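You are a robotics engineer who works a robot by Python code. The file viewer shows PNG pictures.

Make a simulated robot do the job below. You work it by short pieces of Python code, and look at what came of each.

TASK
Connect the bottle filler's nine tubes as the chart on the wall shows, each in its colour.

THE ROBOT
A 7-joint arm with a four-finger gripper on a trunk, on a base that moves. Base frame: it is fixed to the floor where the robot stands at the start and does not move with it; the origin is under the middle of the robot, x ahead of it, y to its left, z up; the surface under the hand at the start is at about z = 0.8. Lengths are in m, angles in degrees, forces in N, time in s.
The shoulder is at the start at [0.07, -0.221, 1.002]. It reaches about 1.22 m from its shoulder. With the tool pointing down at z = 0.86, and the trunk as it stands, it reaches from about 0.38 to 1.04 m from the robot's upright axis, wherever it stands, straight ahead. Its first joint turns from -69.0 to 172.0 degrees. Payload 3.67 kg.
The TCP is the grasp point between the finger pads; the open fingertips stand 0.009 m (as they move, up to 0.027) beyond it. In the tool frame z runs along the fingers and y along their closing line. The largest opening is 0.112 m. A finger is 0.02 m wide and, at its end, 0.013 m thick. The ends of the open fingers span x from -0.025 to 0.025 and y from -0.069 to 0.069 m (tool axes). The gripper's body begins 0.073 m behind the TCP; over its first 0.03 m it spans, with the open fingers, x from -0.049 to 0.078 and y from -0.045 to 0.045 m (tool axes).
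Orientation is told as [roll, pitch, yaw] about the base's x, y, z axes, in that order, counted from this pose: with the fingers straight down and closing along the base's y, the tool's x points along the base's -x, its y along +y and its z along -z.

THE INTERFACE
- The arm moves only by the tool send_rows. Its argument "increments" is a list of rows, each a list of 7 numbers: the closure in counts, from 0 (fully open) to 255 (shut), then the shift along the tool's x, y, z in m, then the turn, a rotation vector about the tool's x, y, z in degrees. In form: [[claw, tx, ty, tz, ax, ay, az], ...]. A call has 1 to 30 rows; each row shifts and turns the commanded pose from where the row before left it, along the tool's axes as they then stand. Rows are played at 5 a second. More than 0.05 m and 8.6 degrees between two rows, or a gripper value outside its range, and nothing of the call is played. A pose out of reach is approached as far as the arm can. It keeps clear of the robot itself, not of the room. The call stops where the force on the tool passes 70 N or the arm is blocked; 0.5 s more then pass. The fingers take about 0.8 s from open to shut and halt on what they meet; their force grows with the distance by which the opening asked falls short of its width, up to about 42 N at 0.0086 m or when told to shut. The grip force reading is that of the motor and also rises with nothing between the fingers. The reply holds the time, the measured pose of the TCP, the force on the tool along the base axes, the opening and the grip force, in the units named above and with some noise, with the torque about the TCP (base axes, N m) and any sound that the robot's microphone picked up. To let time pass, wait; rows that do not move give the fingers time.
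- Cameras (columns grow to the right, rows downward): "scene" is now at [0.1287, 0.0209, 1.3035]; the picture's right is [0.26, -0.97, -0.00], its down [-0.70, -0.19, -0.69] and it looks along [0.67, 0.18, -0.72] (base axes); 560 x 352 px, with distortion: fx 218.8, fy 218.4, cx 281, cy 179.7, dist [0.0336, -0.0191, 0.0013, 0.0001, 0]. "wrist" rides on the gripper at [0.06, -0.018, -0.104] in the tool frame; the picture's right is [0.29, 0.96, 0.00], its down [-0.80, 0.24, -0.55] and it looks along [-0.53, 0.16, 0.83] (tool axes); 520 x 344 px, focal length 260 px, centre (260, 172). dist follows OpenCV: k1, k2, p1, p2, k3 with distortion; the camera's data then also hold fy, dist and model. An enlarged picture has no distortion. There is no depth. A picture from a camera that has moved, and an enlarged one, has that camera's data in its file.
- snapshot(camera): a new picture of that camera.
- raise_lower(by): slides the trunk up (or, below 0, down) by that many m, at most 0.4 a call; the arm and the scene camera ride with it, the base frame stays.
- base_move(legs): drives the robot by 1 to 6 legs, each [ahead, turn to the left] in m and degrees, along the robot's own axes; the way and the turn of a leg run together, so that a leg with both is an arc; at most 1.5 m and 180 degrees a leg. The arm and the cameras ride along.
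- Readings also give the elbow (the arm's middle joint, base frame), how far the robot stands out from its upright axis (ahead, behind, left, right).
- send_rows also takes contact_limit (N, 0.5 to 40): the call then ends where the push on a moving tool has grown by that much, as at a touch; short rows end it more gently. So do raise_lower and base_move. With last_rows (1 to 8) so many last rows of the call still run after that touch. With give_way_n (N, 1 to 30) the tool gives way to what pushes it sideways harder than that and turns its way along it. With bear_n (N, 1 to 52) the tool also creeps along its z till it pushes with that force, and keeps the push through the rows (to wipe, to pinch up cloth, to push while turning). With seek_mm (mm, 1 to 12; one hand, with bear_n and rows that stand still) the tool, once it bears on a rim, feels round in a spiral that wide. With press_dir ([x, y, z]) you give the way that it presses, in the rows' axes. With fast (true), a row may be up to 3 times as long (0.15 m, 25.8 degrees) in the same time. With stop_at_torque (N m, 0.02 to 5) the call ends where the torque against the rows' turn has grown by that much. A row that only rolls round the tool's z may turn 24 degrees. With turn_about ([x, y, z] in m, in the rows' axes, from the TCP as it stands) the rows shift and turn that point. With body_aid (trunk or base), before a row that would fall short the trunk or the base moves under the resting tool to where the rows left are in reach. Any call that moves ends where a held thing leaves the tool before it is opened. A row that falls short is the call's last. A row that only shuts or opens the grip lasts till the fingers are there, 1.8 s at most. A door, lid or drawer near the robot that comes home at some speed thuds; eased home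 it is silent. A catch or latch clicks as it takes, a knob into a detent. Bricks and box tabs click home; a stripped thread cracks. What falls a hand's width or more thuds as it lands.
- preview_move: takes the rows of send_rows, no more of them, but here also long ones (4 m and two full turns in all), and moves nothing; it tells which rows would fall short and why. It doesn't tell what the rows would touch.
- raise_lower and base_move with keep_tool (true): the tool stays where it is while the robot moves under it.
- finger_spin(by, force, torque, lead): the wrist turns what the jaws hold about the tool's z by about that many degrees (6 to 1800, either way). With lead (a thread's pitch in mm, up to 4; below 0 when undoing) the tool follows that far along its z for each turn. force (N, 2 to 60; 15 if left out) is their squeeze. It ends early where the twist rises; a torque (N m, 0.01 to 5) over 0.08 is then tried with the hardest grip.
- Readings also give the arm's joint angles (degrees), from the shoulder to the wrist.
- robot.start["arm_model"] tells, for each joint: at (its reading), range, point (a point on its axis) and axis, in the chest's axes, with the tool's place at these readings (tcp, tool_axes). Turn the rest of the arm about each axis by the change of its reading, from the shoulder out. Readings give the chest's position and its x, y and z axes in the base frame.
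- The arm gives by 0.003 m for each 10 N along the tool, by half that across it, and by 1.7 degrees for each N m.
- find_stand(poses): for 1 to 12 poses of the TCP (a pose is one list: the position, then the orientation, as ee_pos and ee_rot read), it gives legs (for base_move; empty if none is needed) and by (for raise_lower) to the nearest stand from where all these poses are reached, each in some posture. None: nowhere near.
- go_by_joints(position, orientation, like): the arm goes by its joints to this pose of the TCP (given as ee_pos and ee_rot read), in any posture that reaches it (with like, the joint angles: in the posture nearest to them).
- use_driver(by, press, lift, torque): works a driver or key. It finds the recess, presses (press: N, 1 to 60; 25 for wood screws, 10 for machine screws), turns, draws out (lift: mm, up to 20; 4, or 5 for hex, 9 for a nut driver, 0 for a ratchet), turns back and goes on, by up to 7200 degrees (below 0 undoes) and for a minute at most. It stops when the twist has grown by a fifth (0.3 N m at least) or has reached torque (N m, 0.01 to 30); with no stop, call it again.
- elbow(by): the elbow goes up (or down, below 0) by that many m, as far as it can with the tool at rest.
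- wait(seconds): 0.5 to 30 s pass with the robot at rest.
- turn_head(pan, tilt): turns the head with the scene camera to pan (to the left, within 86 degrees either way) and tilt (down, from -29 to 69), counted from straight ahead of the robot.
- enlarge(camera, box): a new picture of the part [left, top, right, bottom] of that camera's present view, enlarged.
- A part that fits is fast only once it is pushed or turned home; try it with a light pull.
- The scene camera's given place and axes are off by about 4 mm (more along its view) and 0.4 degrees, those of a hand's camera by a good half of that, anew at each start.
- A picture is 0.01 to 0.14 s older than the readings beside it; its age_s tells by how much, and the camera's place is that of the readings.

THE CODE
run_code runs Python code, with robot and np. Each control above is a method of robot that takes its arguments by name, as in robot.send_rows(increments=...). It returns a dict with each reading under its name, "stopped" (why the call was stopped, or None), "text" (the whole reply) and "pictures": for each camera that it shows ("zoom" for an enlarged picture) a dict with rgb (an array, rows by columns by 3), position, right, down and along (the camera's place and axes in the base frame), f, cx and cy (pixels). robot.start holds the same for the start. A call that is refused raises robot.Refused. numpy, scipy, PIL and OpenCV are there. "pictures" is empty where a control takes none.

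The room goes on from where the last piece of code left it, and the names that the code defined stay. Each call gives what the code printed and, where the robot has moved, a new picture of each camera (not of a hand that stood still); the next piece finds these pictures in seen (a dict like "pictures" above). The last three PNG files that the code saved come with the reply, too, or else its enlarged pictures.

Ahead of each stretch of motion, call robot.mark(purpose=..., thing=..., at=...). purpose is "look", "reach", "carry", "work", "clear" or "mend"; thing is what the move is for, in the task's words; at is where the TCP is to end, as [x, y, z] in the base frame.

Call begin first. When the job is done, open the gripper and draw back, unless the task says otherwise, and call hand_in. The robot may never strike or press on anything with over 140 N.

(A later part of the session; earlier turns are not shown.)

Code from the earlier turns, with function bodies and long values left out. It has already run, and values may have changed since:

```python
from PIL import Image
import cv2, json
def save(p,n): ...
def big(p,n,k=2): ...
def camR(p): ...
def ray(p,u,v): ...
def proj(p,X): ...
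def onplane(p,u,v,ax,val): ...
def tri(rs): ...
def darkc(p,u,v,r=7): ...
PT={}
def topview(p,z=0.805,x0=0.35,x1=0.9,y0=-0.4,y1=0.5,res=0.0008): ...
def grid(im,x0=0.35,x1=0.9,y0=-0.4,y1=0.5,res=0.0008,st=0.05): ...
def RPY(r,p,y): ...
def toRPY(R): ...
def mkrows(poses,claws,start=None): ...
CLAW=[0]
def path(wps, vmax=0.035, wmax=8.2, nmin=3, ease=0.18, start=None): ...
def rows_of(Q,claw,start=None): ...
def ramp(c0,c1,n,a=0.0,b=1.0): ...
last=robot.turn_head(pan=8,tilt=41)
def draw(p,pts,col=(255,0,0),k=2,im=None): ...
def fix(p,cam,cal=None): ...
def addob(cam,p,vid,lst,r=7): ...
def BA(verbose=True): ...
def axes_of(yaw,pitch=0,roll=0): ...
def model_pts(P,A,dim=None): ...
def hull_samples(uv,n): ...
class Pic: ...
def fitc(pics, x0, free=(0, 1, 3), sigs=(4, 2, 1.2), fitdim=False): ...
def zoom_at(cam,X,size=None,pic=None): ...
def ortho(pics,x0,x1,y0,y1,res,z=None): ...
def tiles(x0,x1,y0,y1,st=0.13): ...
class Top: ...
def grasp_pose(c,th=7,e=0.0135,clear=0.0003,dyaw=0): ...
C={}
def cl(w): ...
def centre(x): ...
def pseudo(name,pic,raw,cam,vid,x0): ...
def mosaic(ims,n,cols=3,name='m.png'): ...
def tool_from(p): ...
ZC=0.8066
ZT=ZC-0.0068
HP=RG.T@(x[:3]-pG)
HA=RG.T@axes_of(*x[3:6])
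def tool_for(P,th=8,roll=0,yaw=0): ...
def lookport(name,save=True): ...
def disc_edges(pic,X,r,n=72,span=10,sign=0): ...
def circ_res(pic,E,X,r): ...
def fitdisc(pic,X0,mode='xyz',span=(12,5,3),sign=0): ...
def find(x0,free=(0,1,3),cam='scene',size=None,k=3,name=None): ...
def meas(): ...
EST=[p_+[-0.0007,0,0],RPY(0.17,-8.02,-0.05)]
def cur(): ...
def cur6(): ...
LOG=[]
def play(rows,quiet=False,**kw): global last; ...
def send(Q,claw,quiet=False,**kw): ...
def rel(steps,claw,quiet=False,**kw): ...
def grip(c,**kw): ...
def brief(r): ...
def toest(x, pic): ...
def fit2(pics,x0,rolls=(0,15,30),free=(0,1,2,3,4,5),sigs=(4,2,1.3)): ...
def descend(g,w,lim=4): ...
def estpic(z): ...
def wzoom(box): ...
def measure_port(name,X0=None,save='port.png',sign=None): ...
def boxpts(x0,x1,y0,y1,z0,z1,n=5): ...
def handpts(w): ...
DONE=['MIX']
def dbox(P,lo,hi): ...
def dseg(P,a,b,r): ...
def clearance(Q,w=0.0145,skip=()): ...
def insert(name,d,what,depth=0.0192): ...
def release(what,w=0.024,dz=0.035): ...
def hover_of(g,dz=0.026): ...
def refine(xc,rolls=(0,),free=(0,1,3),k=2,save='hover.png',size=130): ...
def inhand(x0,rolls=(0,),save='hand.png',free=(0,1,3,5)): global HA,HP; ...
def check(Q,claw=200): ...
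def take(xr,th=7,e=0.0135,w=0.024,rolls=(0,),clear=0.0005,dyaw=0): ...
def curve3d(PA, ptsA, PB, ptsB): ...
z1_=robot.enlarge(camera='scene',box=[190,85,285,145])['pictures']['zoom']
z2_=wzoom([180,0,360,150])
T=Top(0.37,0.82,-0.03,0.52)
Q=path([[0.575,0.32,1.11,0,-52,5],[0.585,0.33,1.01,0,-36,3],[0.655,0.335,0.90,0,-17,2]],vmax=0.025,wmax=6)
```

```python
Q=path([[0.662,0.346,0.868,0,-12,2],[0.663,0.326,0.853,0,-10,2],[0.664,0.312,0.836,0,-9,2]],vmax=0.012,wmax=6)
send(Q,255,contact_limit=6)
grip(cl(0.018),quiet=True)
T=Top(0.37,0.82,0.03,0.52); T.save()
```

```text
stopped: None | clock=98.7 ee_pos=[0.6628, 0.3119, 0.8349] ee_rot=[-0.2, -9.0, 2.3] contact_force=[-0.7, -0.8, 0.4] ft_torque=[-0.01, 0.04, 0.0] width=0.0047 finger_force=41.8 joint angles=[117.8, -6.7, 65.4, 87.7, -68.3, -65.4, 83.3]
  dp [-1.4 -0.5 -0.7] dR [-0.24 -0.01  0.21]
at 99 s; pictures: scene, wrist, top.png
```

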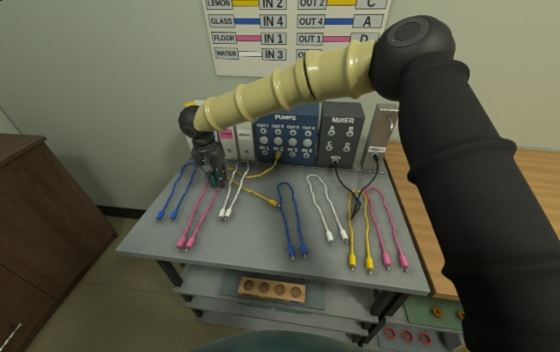

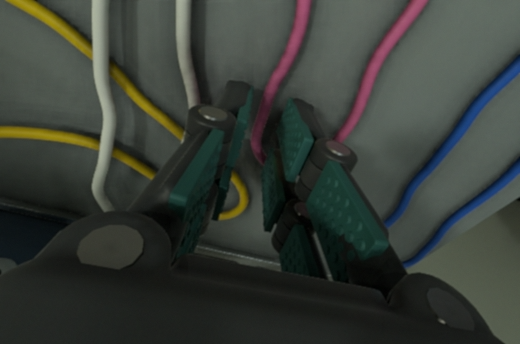

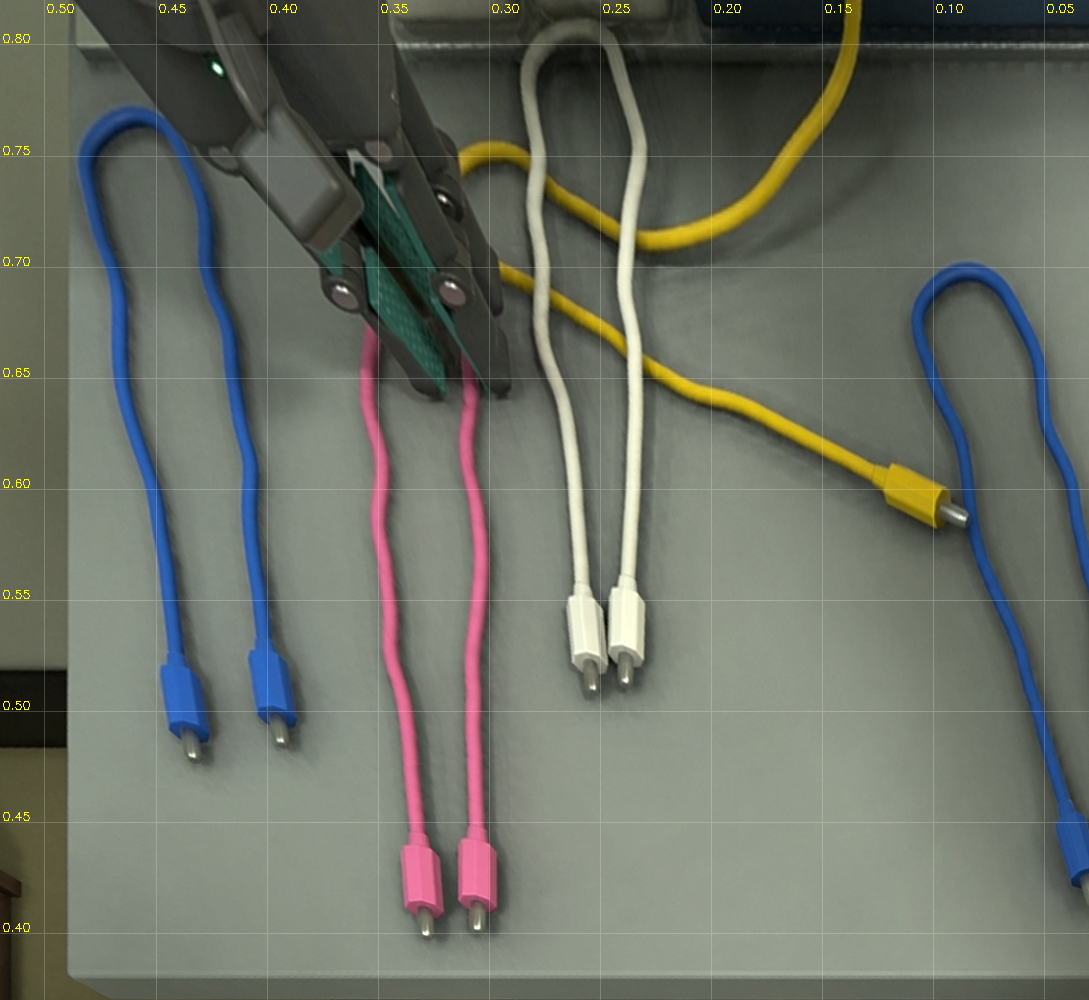

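```python
R=RPY(0,-8,0); corner=np.array([0.584,0.2355,ZT+0.0003]); gp=np.array([*(corner-R@[0.025,0,0.027]),0,-8,0]); h=gp.copy(); h[2]+=0.022
robot.mark(purpose='reach',thing='white tube, lying on the yellow one',at=list(map(float,gp[:3])))
c=cur6()
send(path([c+[-0.003,-0.002,0.028,0,0,0],h+[0.005,0.006,0.008,0,0,0],h],vmax=0.025),ramp(cl(0.018),cl(0.013),1)*20)
def showfoot(gp,w,box=(130,0,390,172),name='f1.png'):
    z=wzoom(box); PW=Pic(z,'w'); im=cv2.resize(np.clip(z['rgb']*1.4,0,255).astype(np.uint8),None,fx=2,fy=2); R=RPY(*gp[3:])
    for sy in (-1,1):
        for xa,xb in ((-0.025,-0.005),(0.005,0.025)):
            P=np.array([[xa,sy*w/2,0.027],[xb,sy*w/2,0.027],[xb,sy*(w/2+.013),0.027],[xa,sy*(w/2+.013),0.027]])@R.T+gp[:3]
            cv2.polylines(im,[np.round(PW.proj(P)*2).astype(np.int32)],True,(255,0,0),1,cv2.LINE_AA)
    Image.fromarray(im).save(name); return PW
PW=showfoot(gp,0.013)
```

```text
stopped: None | clock=101.1 ee_pos=[0.6042, 0.2354, 0.8518] ee_rot=[0.1, -8.1, 0.1] contact_force=[-0.2, 0.4, 0.2] ft_torque=[0.02, -0.03, -0.01] width=0.0127 finger_force=0.0 joint angles=[122.7, 1.2, 65.4, 102.5, -68.5, -63.1, 90.7]
  dp [-0.8 -0.2  0.1] dR [ 0.08 -0.05  0.03]
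at 101 s; pictures: scene, wrist, f1.png
```

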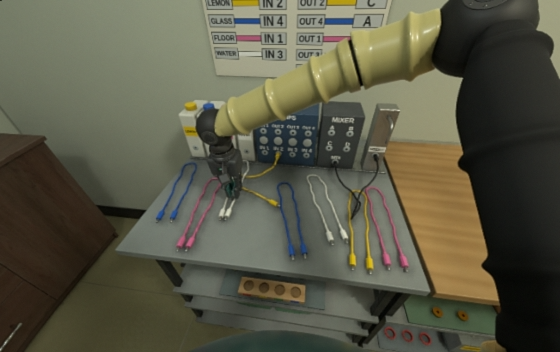

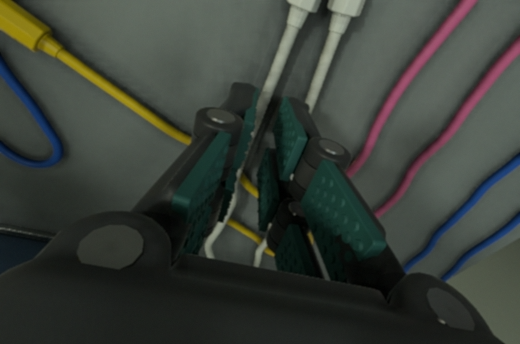

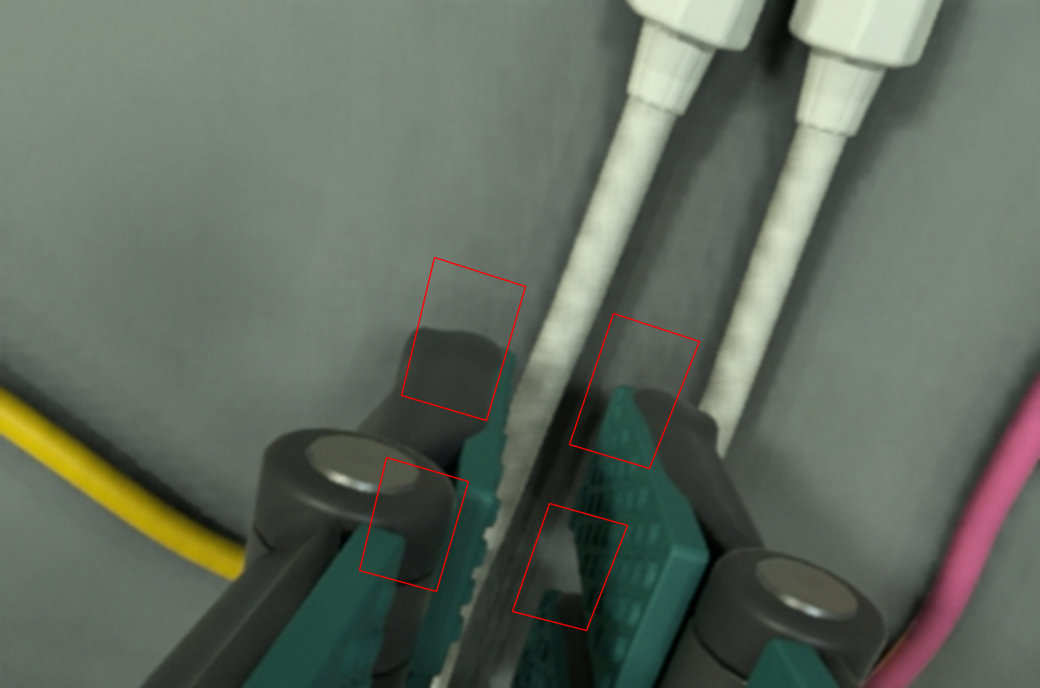

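```python
descend(gp,0.013)
grip(255)
c=cur6(); tg=np.array([0.494,0.180,c[2]+0.0015,0,-8,25])
robot.mark(purpose='carry',thing='white tube, off the yellow one',at=list(map(float,tg[:3])))
if 0.003<last['width']<0.008:
    send(path([[0.575,0.222,c[2]+0.005,0,-8,7],[0.52,0.192,c[2]+0.005,0,-8,20],tg],vmax=0.02),255)
    grip(cl(0.016),quiet=True)
T=Top(0.37,0.82,0.0,0.52); T.save()
```

```text
stopped: None | clock=102.7 ee_pos=[0.6069, 0.2353, 0.8299] ee_rot=[0.0, -8.0, 0.1] contact_force=[-0.6, -0.3, 0.2] ft_torque=[-0.04, -0.03, 0.0] width=0.0127 finger_force=0.0 joint angles=[121.5, 0.6, 64.3, 102.6, -69.9, -61.8, 91.5]
  dp [1.3 0.2 0.3] dR [-0.01  0.02 -0.02]
stopped: None | clock=103.3 ee_pos=[0.6062, 0.2379, 0.8298] ee_rot=[0.0, -8.0, 0.1] contact_force=[-0.5, 0.1, 1.0] ft_torque=[-0.03, 0.0, 0.01] width=0.0058 finger_force=45.0 joint angles=[121.5, 0.5, 64.3, 102.5, -69.8, -61.8, 91.5]
  > mean force: [-0.24, -0.25, 0.19]
  dp [ 0.3  1.7 -0.3] dR [-0.02 -0.    0.01]
stopped: None | clock=105.4 ee_pos=[0.4935, 0.18, 0.8331] ee_rot=[-0.1, -8.0, 24.8] contact_force=[0.4, -0.3, 0.2] ft_torque=[0.01, -0.01, -0.03] width=0.0058 finger_force=42.4 joint angles=[124.1, 7.2, 67.2, 121.1, -75.7, -58.0, 80.5]
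  dp [-0.7  0.1  0.3] dR [-0.07 -0.02 -0.27]
at 106 s; pictures: scene, wrist, top.png
```

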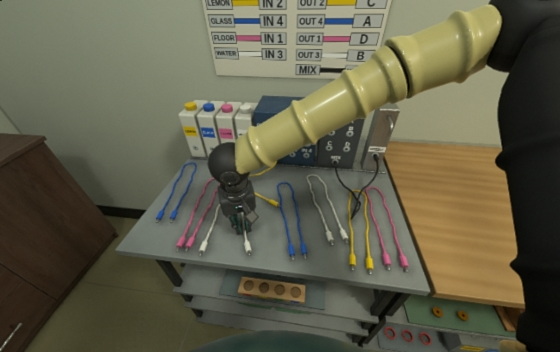

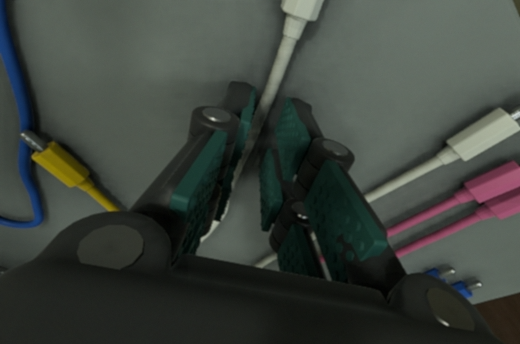

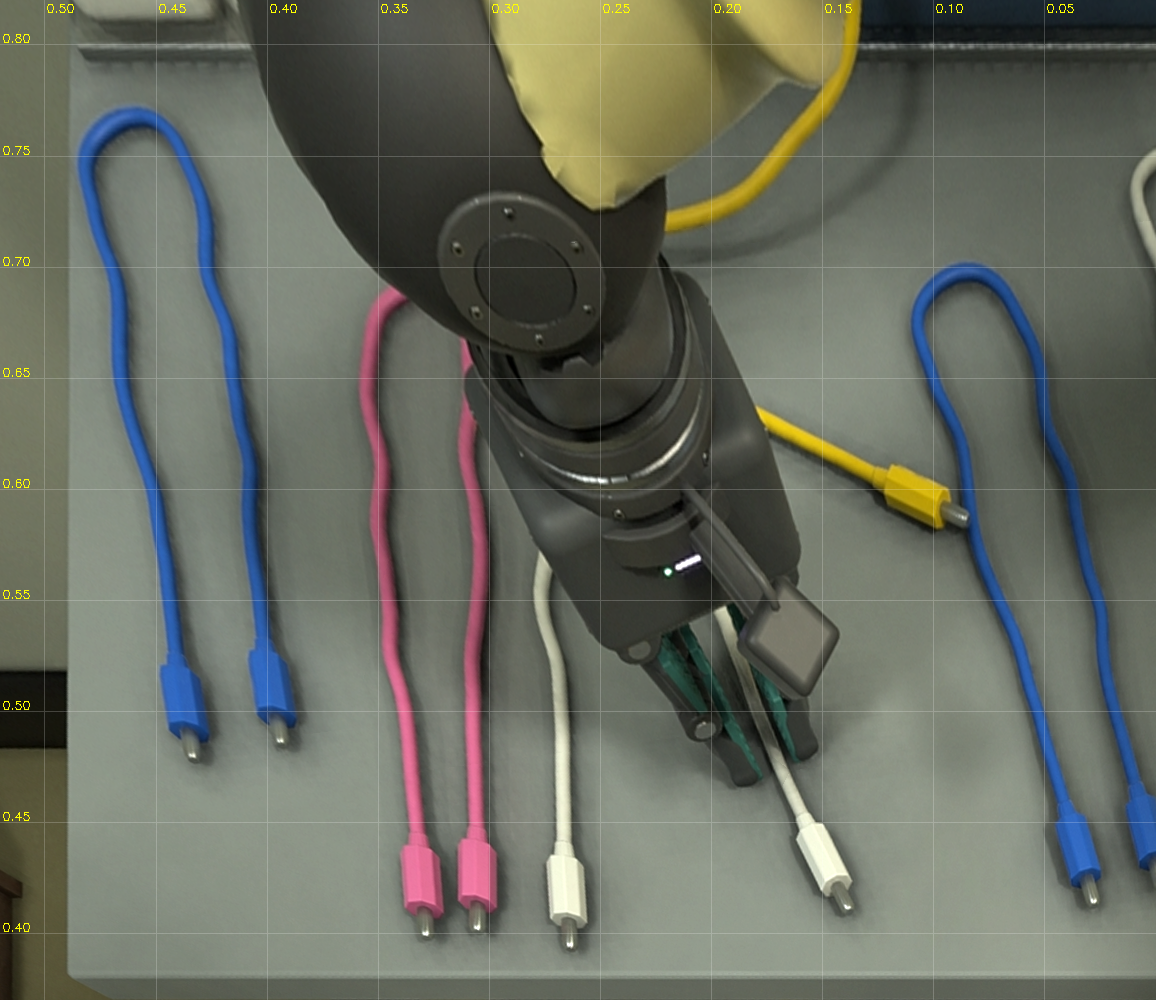

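```python
xc,im=find([0.591,0.099,ZC,243],free=(0,1,3,5)); C['yLB']=xc; Image.fromarray(im).save('f1.png')
g=grasp_pose(xc); h=hover_of(g); c=cur6()
Q=path([c+[0,0,0.03,0,0,4],[0.56,0.16,0.885,0,-7,135],h],wmax=8.5,vmax=0.03)
robot.mark(purpose='reach',thing='yellow tube, second coupler',at=list(map(float,g[:3])))
if check(Q):
    send(Q,ramp(cl(0.016),cl(0.024),len(Q),0.2,0.5))
    xr=refine(xc,rolls=(xc[5],),free=(0,1,3,5))
```

```text
[  0.5884   0.0951   0.8066 245.3135   0.      -2.0486] 0.9
28 rows: every row is in reach
clear mm {}
stopped: None | clock=112.1 ee_pos=[0.6047, 0.1327, 0.8554] ee_rot=[-0.2, -7.2, -114.7] contact_force=[-0.1, 0.2, -0.4] ft_torque=[-0.01, -0.02, 0.01] width=0.0245 finger_force=0.0 joint angles=[99.8, 15.0, 87.5, 104.6, -77.7, -94.2, -156.1]
  dp [-0.7  0.4 -0.4] dR [-0.17  0.27 -0.06]
wrist fit [  0.5874   0.0939   0.8066 243.1204   0.       4.1496] 0.73 d mm [-1.  -1.2  0. ] dyaw -2.2
at 112 s; pictures: scene, wrist, f1.png, hover.png
```

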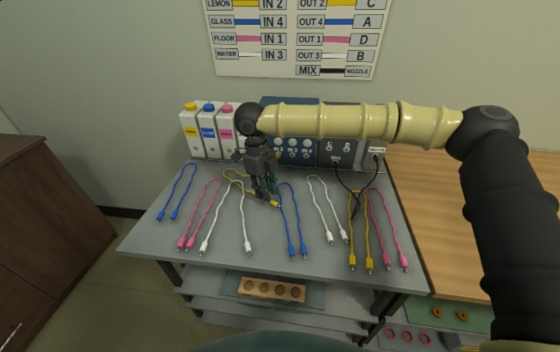

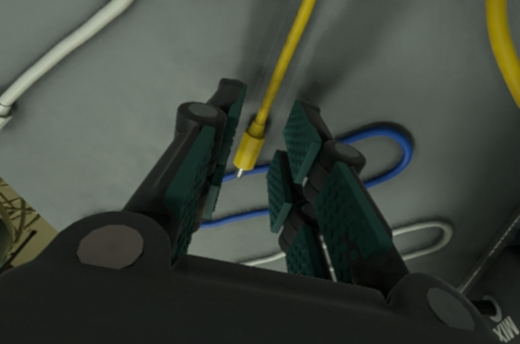

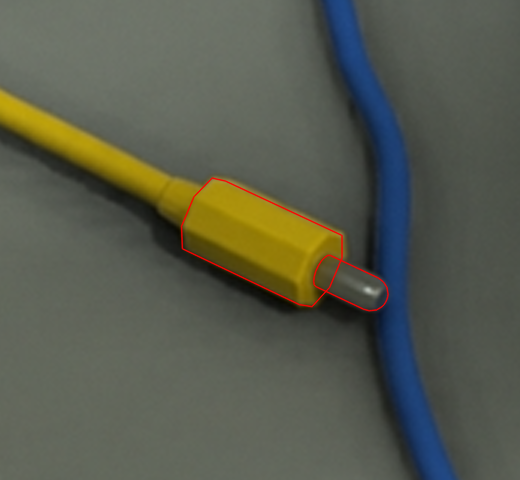

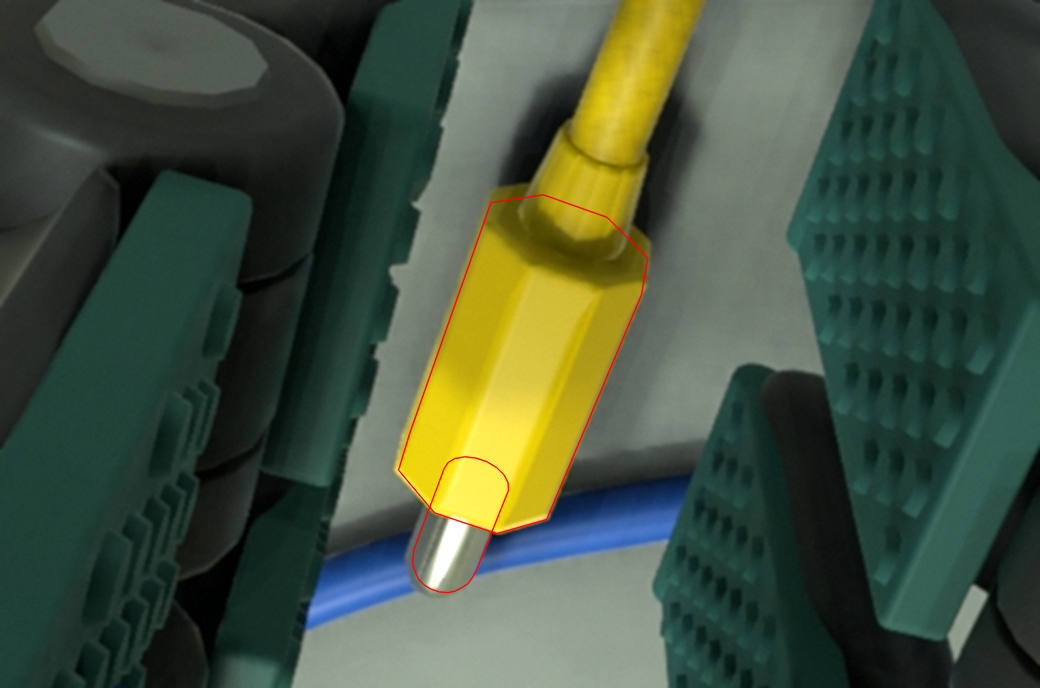

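```python
def refine2(xr,rolls=None,size=130):
    w=estpic(robot.snapshot(camera='wrist')['pictures']['wrist'])
    u,v=proj(fix(w,'w'),centre(xr))[0]; l=np.clip(u-size/2,0,520-size); t=np.clip(v-size/3,0,344-size*0.66)
    z=wzoom([l,t,l+size,t+size*0.66]); PW=Pic(z,'w'); PS=Pic(zoom_at('scene',centre(xr)),'s')
    best=None
    for dz in (0,0.002):
        o,d=PW.o,xr[:3]-PW.o; x0=np.array(xr); x0[:3]=o+d*(1+dz/d[2])
        x,sc=fit2([PW,PS],x0,rolls=rolls or (xr[5],),sigs=(3,2,1.3))
        if best is None or sc>best[1]: best=(x,sc)
    x,sc=best; print('two-camera fit',x,round(sc,2))
    it=[(x[:3],axes_of(*x[3:6]))]; u,v=(PS.proj(centre(x))[0]*3).astype(int)
    a=PW.show(it,1.5,im=cv2.resize(np.clip(z['rgb']*1.3,0,255).astype(np.uint8),None,fx=1.5,fy=1.5,interpolation=cv2.INTER_CUBIC)); b=np.pad(PS.show(it,3),((300,300),(300,300),(0,0)))[v+42:v+558,u+10:u+590]
    mosaic([a,b],0,2,'hover.png'); return x
x2=refine2(xr); print(last['elbow'])
```

```text
two-camera fit [  0.5874   0.0947   0.8078 242.0088   4.8005   4.5258] 1.61
[0.5754, -0.3208, 1.0917]
at 112 s; pictures: hover.png
```

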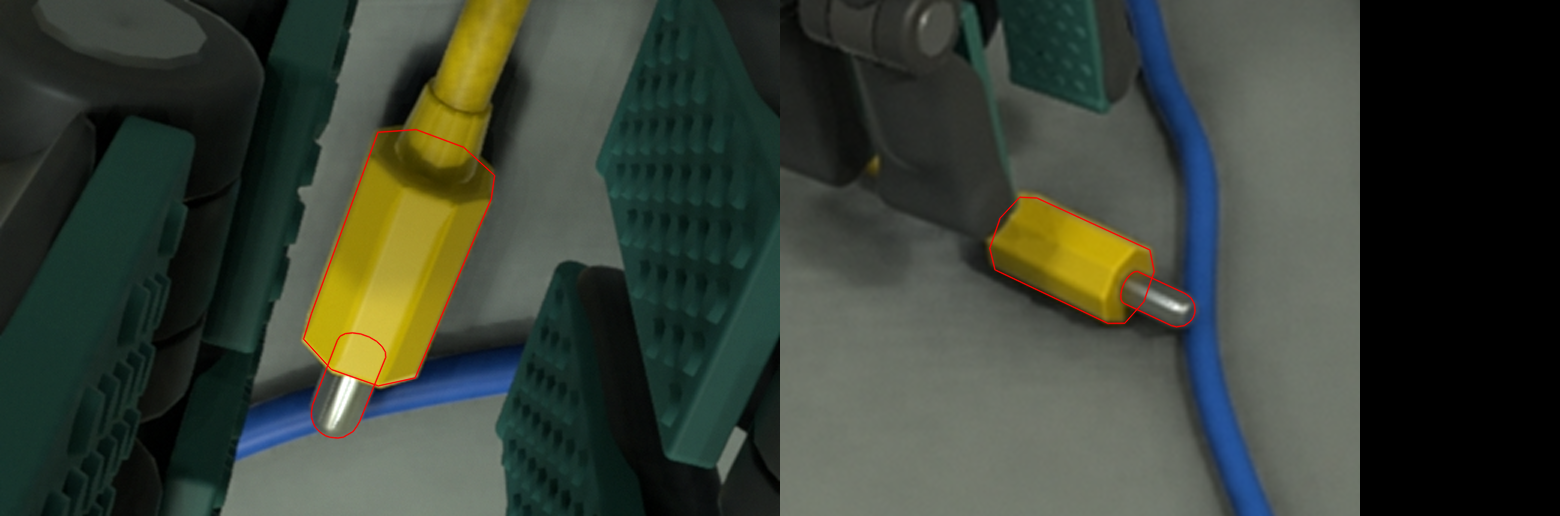

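```python
def inhand2(x0,rolls=(0,),free=(0,1,2,3,4,5),scene=True):
    global HP,HA
    z=wzoom([195,130,305,215]); P_=Pic(z,'w'); p,R=cur(); x0=np.array(x0,float).copy()
    d=R.T@(x0[:3]-p); d[1]=-0.0003; x0[:3]=p+R@d; x0[3]=np.degrees(np.arctan2(-R[1,0],-R[0,0]))
    m=np.ones(z['rgb'].shape[:2]); a=P_.proj(np.array([p+R@[xx,-0.0045,0.022] for xx in (0.02,-0.07)]))
    poly=np.array([a[0],a[1],[0,a[1][1]],[0,a[0][1]]]).astype(np.int32); cv2.fillPoly(m,[poly],0); P_.mask=m
    PS=Pic(zoom_at('scene',centre(x0)),'s'); ms=np.ones(PS.rgb.shape[:2])
    for sy in (-1,1):
        B=boxpts(-.027,.027,sy*0.006,sy*0.022,-0.03,0.029,2)@R.T+p
        if (R[:,1]*sy)@(PS.o-p)>0: cv2.fillPoly(ms,[cv2.convexHull(PS.proj(B).astype(np.int32))],0)
    PS.mask=ms
    x,sc=fit2([P_,PS],x0,rolls=rolls,free=free,sigs=(4,2.5,1.3))
    HP=R.T@(x[:3]-p); HA=R.T@axes_of(*x[3:6])
    print('in hand',(HP*1e3).round(1),'axis',HA[:,0].round(3),'pitch',round(x[4],1),'roll',round(x[5],1),'z',round(x[2],4),'score',round(sc,2))
    it=[(x[:3],axes_of(*x[3:6]))]; u,v=(PS.proj(x[:3])[0]*5).astype(int)
    a=P_.show(it,1.5,im=cv2.resize(np.clip(z['rgb']*1.3,0,255).astype(np.uint8),None,fx=1.5,fy=1.5,interpolation=cv2.INTER_CUBIC)); b=np.pad(PS.show(it,5),((300,300),(400,400),(0,0)))[v+42:v+558,u+10:u+790]
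    mosaic([a,b],0,2,'hand.png'); return x
x2[3]=243; xg=x2.copy()
g=grasp_pose(np.r_[x2[:4],0,0],th=8.5,e=0.014,clear=0.0)
descend(g,0.024); print(meas()[0][2]-g[2])
grip(255); x2[4]=2.5
x=inhand2(x2,rolls=(0,))
```

```text
stopped: None | clock=113.8 ee_pos=[0.6077, 0.1323, 0.8306] ee_rot=[-0.1, -8.4, -116.9] contact_force=[0.6, 0.1, 1.3] ft_torque=[0.04, -0.06, -0.02] width=0.0245 finger_force=0.1 joint angles=[98.8, 14.6, 85.9, 104.1, -78.5, -93.7, -154.2]
  dp [ 0.9 -0.2  0.7] dR [0.15 0.02 0.12]
0.0006651511577955294
stopped: None | clock=114.6 ee_pos=[0.6079, 0.132, 0.8304] ee_rot=[-0.2, -8.3, -116.9] contact_force=[-0.4, -0.3, -0.1] ft_torque=[0.03, 0.01, 0.02] width=0.0141 finger_force=41.6 joint angles=[98.8, 14.6, 85.9, 104.1, -78.6, -93.6, -154.2]
  > mean force: [0.16, 0.16, 0.62]
  dp [ 0.5 -0.3  0.1] dR [0.2  0.03 0.08]
in hand [-38.9   0.   29.2] axis [-0.995  0.006  0.1  ] pitch 2.7 roll 3.8 z 0.8075 score 1.2
at 115 s; pictures: scene, wrist, hand.png
```

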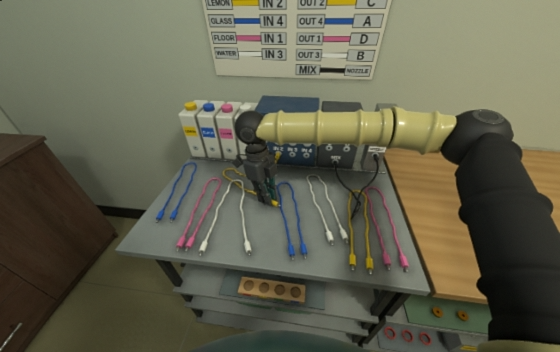

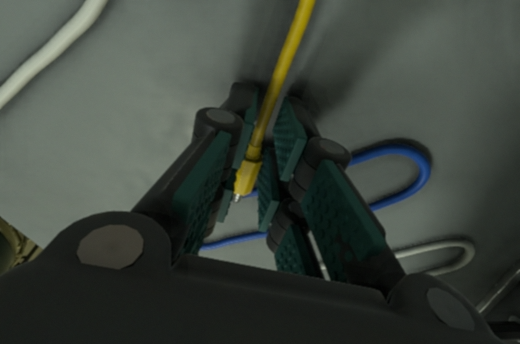

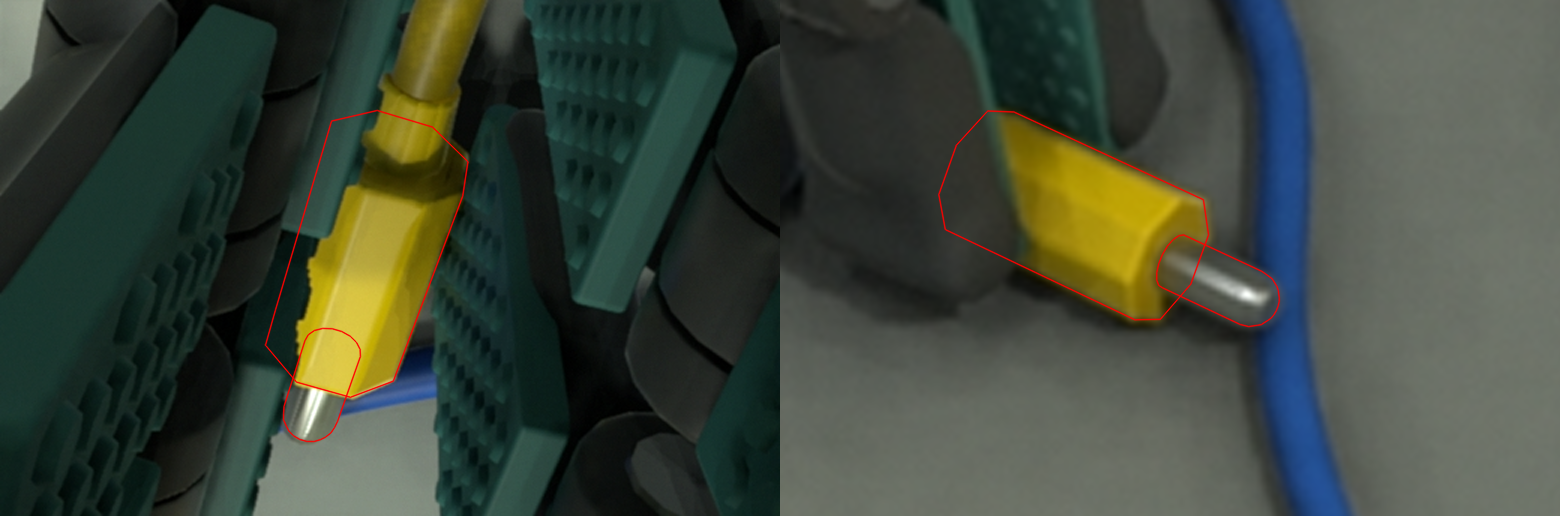

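```python
pre=tool_for(PT['LEMON']-[0.025,0,0]); c=cur6()
Q=path([c+[-0.005,0.004,0.035,0,0,-18],[0.575,0.26,0.95,0,-8,140],[0.63,0.42,0.93,0,-8,55],pre+[-0.022,0,0.008,0,0,8],pre],vmax=0.04,wmax=8.55)
clearance(tool_for(PT['LEMON']+[0.001,0,0]))
robot.mark(purpose='carry',thing='yellow tube to LEMON',at=list(map(float,pre[:3])))
if check(Q,255):
    send(Q,255)
    X,tip=measure_port('LEMON')
```

```text
clear mm {'bottles': 3}
30 rows: every row is in reach
clear mm {}
stopped: None | clock=121.1 ee_pos=[0.7336, 0.4473, 0.8772] ee_rot=[-0.1, -8.0, 0.1] contact_force=[0.6, 0.8, 0.7] ft_torque=[-0.02, 0.02, 0.01] width=0.0141 finger_force=42.2 joint angles=[113.2, -23.5, 66.1, 53.5, -60.1, -75.7, 70.1]
  dp [-1.4 -0.7 -0.6] dR [-0.05 -0.02  0.05]
LEMON port [0.803  0.4488 0.8561] d [0.  0.3 1.1] radii [11.41  3.86] n 58 | port-tip mm [12.9  0.6  1. ] axis [0.999 0.006 0.04 ]
at 121 s; pictures: scene, wrist, port.png
```

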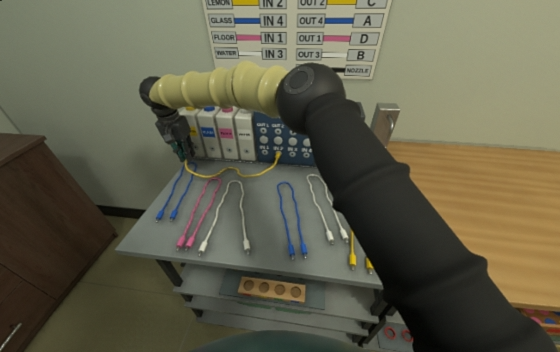

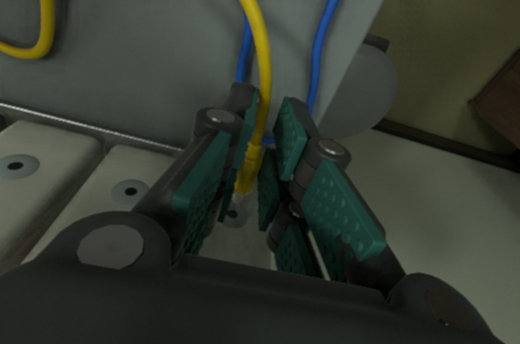

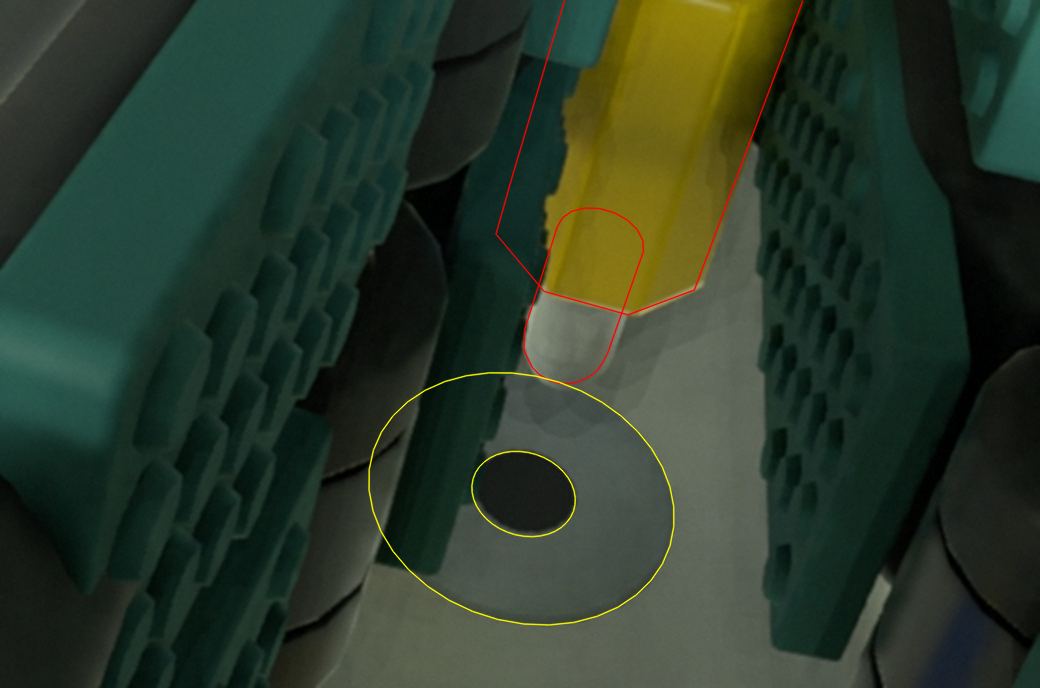

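```python
def insert(name,d,what,depth=0.0192):
    d=np.array(d,float); c0=EST[0].copy()
    a=d[0]-0.003
    steps=[[a*0.45,d[1]*0.7,d[2]*0.7],[a*0.55,d[1]*0.3,d[2]*0.3]]+[[0.002,0,0]]*2
    rest=depth-0.001; n=7
    steps+=[[rest/n*1.08,0,0]]*(n-1)+[[rest/n*0.52,0,0]]
    t=robot.preview_move(increments=[[255.,*map(float,EST[1].T@np.array(s)),0,0,0] for s in steps])['text']
    if 'every row' not in t: print(t); return False
    robot.mark(purpose='work',thing=what,at=list(map(float,c0+d+[0.013,0,0])))
    r=rel(steps,255,contact_limit=26)
    snap='snap' in r['text']; F=-r['contact_force'][0]
    print('snap',snap,'push',F,'went',((meas()[0]-c0)*1e3).round(1))
    if not snap: return False
    back=max(F,0)/3200+0.0023
    r=rel([[-back*0.6,0,0],[-back*0.4,0,0],[0,0,0],[0,0,0]],255)
    print('after pull: went',((meas()[0]-c0)*1e3).round(1),'expected',round((d[0]+0.0135)*1e3,1))
    DONE.append(name); return True
ok=insert('LEMON',X-tip+[0,0,-0.0003],'yellow tube into LEMON')
T=Top(0.37,0.82,0.0,0.52); T.save()
```

```text
stopped: None | clock=123.7 ee_pos=[0.7623, 0.4488, 0.878] ee_rot=[-0.3, -7.1, -0.2] contact_force=[-18.1, -4.3, 0.3] ft_torque=[-0.12, 0.47, -0.17] width=0.0141 finger_force=41.8 joint angles=[103.6, -23.6, 79.7, 45.5, -76.7, -85.4, 68.2]
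  > heard: snap
  dp [-4.9  0.4 -0.6] dR [-0.26  0.92 -0.29]
snap True push 18.1 went [27.1  1.   0.1]
stopped: None | clock=124.6 ee_pos=[0.7592, 0.4493, 0.8764] ee_rot=[0.1, -8.1, 0.1] contact_force=[3.7, 1.0, -0.7] ft_torque=[0.07, 0.05, 0.05] width=0.0141 finger_force=41.6 joint angles=[104.1, -22.9, 79.4, 47.5, -77.1, -84.2, 69.2]
  > mean force: [4.62, 1.23, -1.02]
  dp [ 1.3  0.6 -1.7] dR [ 0.1  -0.06  0.07]
after pull: went [25.4  1.2 -1. ] expected 26.4
at 125 s; pictures: scene, wrist, top.png
```

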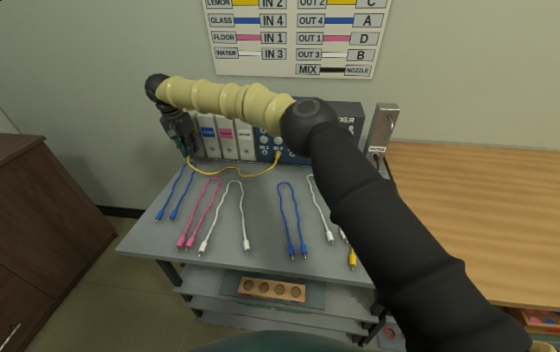

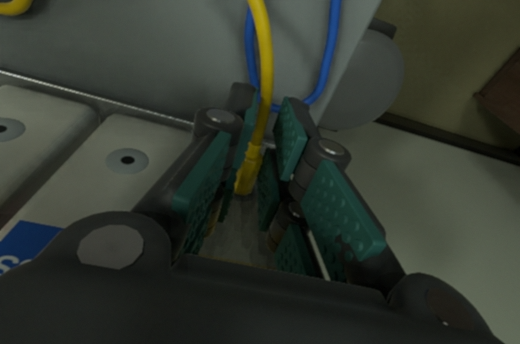

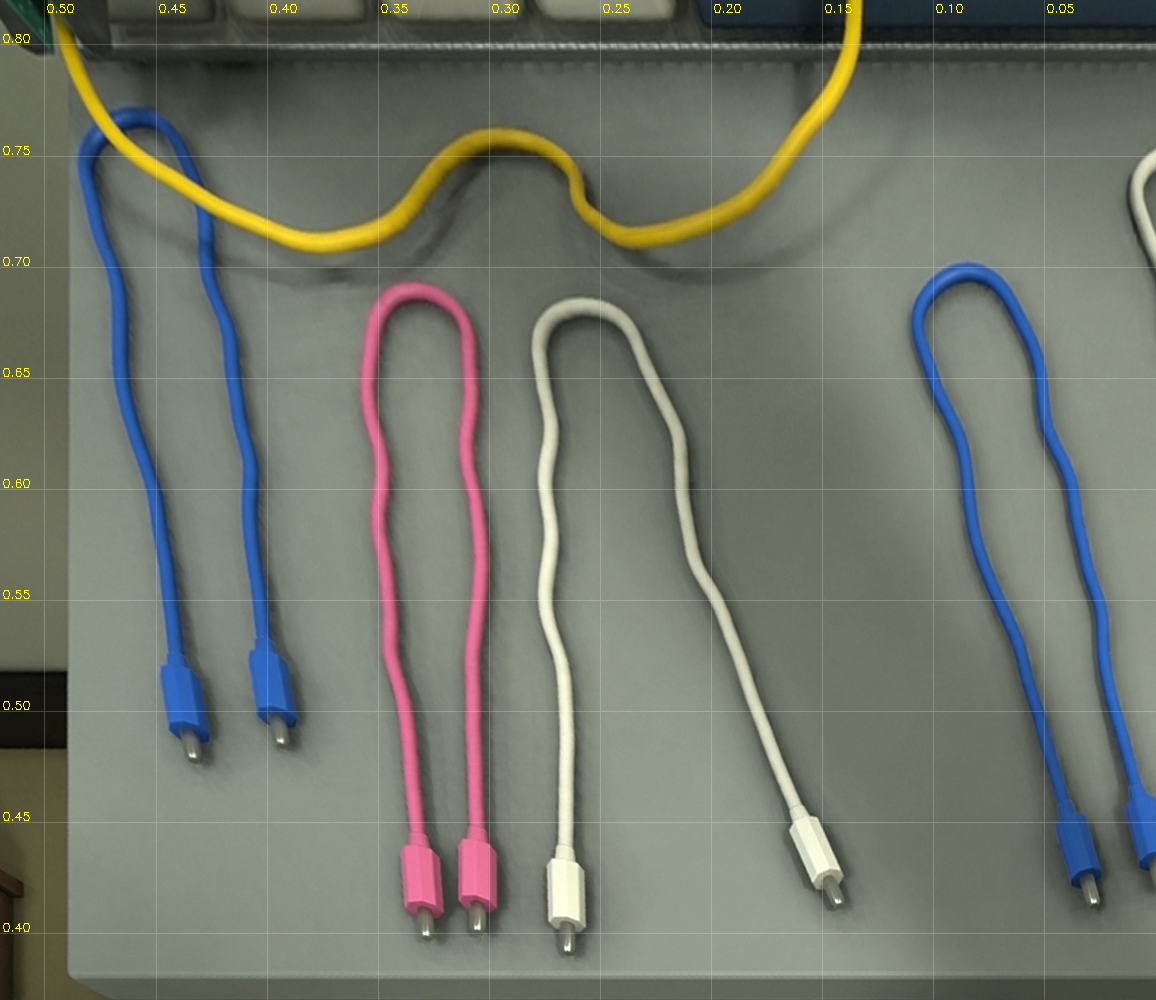

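```python
def reach(xc,what,relwhat,th=7,e=0.0135,w=0.024,zmid=0.94,via=None,rolls=None,dyaw=0):
    g=grasp_pose(xc,th=th,e=e,dyaw=dyaw); h=hover_of(g)
    p,R=cur(); c=cur6(); up=c.copy(); up[:3]=p-R[:,2]*0.035+[-0.004,0,0]; up[5]+=3
    if via is None:
        m1=c+(h-c)*0.3; m1[2]=max(zmid,c[2]+0.045); m1[5]=c[5]+(h[5]-c[5])*0.27
        m2=c+(h-c)*0.88; m2[2]=0.90; m2[5]=c[5]+(h[5]-c[5])*0.8
        via=[m1,m2]
    Q=path([up,*via,h],vmax=0.04,wmax=8.5)
    if not check(Q): return None
    if relwhat: release(relwhat)
    robot.mark(purpose='reach',thing=what,at=list(map(float,g[:3])))
    send(Q,ramp(CLAW[0],cl(w),len(Q),0.3,0.6))
    return refine(xc,rolls=rolls or (xc[5],),free=(0,1,3,5))
xc,im=find([0.404,0.265,ZC,181],free=(0,1,3,5)); Image.fromarray(im).save('f1.png')
xr=reach(xc,'white tube, first coupler','yellow tube at LEMON')
```

```text
[  0.4028   0.2634   0.8066 181.7674   0.      -0.1329] 0.57
24 rows: every row is in reach
clear mm {}
stopped: None | clock=131.3 ee_pos=[0.4442, 0.2653, 0.856] ee_rot=[-0.2, -6.8, -178.5] contact_force=[-0.1, 0.5, 0.5] ft_torque=[0.03, 0.0, 0.0] width=0.0241 finger_force=0.1 joint angles=[95.5, 1.7, 94.6, 109.9, -76.9, -90.4, -72.8]
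  dp [-0.3  0.6  0.6] dR [ 0.2  -0.21 -0.27]
wrist fit [  0.4008   0.264    0.8066 181.5603   0.      -6.2832] 0.48 d mm [-1.9  0.6  0. ] dyaw -0.2
at 131 s; pictures: scene, wrist, f1.png, hover.png
```

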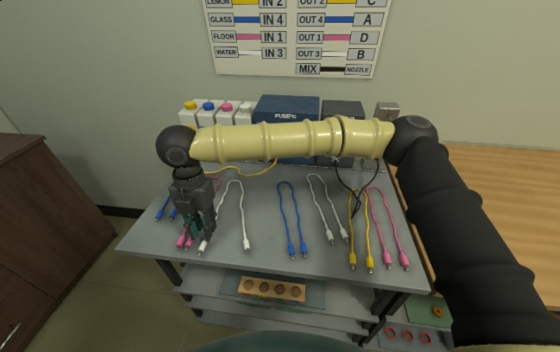

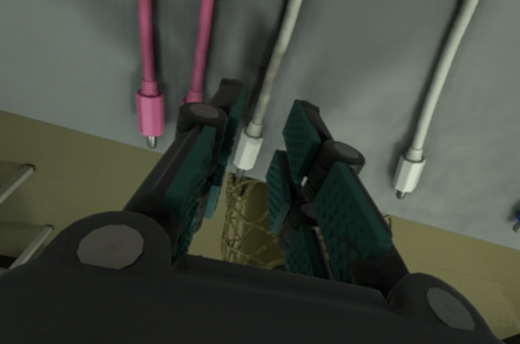

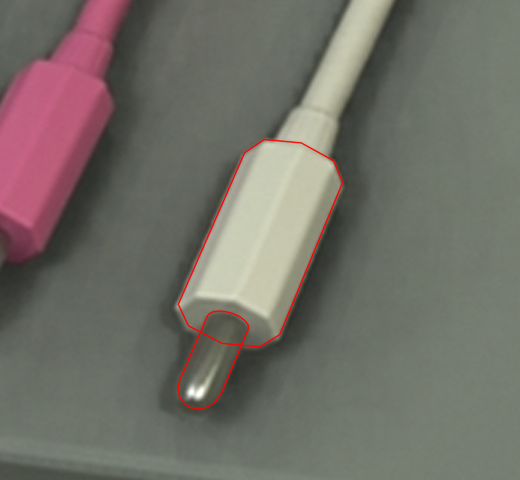

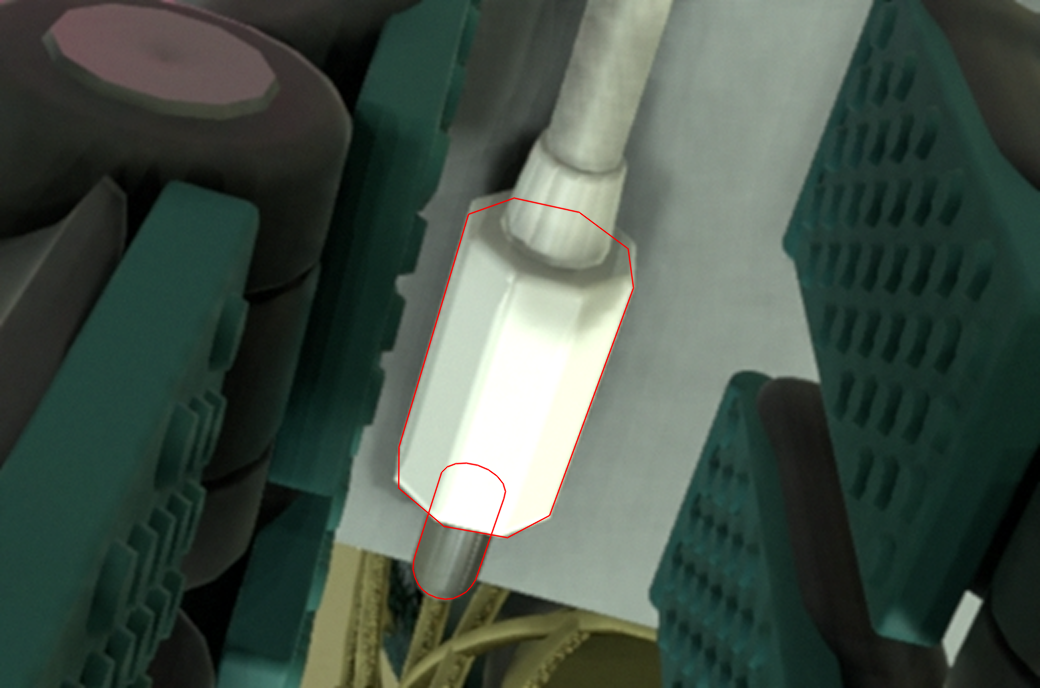

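```python
def take(xr,th=7,e=0.0135,w=0.024,rolls=None,clear=0.0001,dyaw=0):
    g=grasp_pose(np.r_[xr[:4],0,0],th=th,e=e,clear=clear,dyaw=dyaw)
    descend(g,w)
    dz=meas()[0][2]-g[2]; print('height over aim mm',round(dz*1e3,1))
    if dz>0.0025: print('NOT DOWN'); return None
    grip(255)
    if not 0.0125<last['width']<0.0162: print('ODD WIDTH'); return None
    return inhand(xr,rolls=rolls or (xr[5],))
def carry(name,what,th=8,zmid=0.94,via=None,roll=0):
    pre=tool_for(PT[name]-[0.025,0,0],th=th,roll=roll); c=cur6()
    a=-axes_of(c[5])[:,0]
    first=c+[*(a[:2]*0.012),0.035,0,0,-10]
    if via is None:
        m=(c+pre)/2; m[2]=max(zmid,pre[2]+0.03); m[0]=min(m[0],0.62); via=[m]
    Q=path([first,*via,pre+[-0.03,0,0.012,0,0,8],pre],vmax=0.035,wmax=8.5)
    print('seated:',end=' '); clearance(tool_for(PT[name]+[0.001,0,0],th=th,roll=roll))
    if not check(Q,255): return None,None
    robot.mark(purpose='carry',thing=what,at=list(map(float,pre[:3])))
    send(Q,255); print('elbow',last['elbow'])
    return measure_port(name)
xr[0]+=0.0005
x=take(xr)
if x is not None:
    X,tip=carry('IN3','white tube to IN 3')
    T=Top(0.37,0.82,-0.08,0.52); T.save()
```

```text
stopped: stopped in row 5: the force on the tool changed by as much as was asked; the commanded pose now lies on the row's line, as far along as the tool got | clock=133.4 ee_pos=[0.4431, 0.265, 0.831] ee_rot=[-0.1, -6.7, -178.6] contact_force=[-0.3, -0.4, 0.7] ft_torque=[0.01, 0.0, 0.0] width=0.0237 finger_force=0.2 joint angles=[93.5, 1.7, 92.5, 110.5, -79.4, -89.1, -72.5]
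  dp [ 0.1 -0.1  0.6] dR [ 0.1  -0.27 -0.16]
height over aim mm 0.6
stopped: None | clock=133.9 ee_pos=[0.4433, 0.2649, 0.8309] ee_rot=[-0.1, -6.8, -178.6] contact_force=[-0.1, -0.2, 1.1] ft_torque=[-0.04, 0.02, -0.01] width=0.014 finger_force=41.8 joint angles=[93.5, 1.7, 92.5, 110.5, -79.4, -89.1, -72.5]
  > mean force: [-0.39, -0.06, 0.28]
  dp [ 0.2 -0.2 -0.1] dR [ 0.09 -0.22 -0.16]
in hand [-38.8  -0.   28.6] axis [-0.993  0.005  0.121] roll -0.3 score 0.38
seated: clear mm {'pump/mixer': 3, 'knobs': 8}
23 rows: every row is in reach
clear mm {}
stopped: None | clock=139.0 ee_pos=[0.7336, 0.0717, 0.8795] ee_rot=[-0.1, -7.7, 0.0] contact_force=[-0.2, 0.3, 0.1] ft_torque=[0.01, 0.01, -0.02] width=0.014 finger_force=42.1 joint angles=[107.1, 21.6, 79.3, 99.0, -82.5, -81.7, 76.0]
  dp [-1.1  1.7  0.4] dR [-0.15  0.25 -0.02]
elbow [0.548, -0.3806, 1.1438]
IN3 port [0.8026 0.07   0.8548] d [ 0.  -0.6 -0.4] radii [11.43  3.94] n 46 | port-tip mm [12.7 -1.7 -0.8] axis [1.    0.005 0.017]
at 139 s; pictures: scene, wrist, hand.png, port.png, top.png
```

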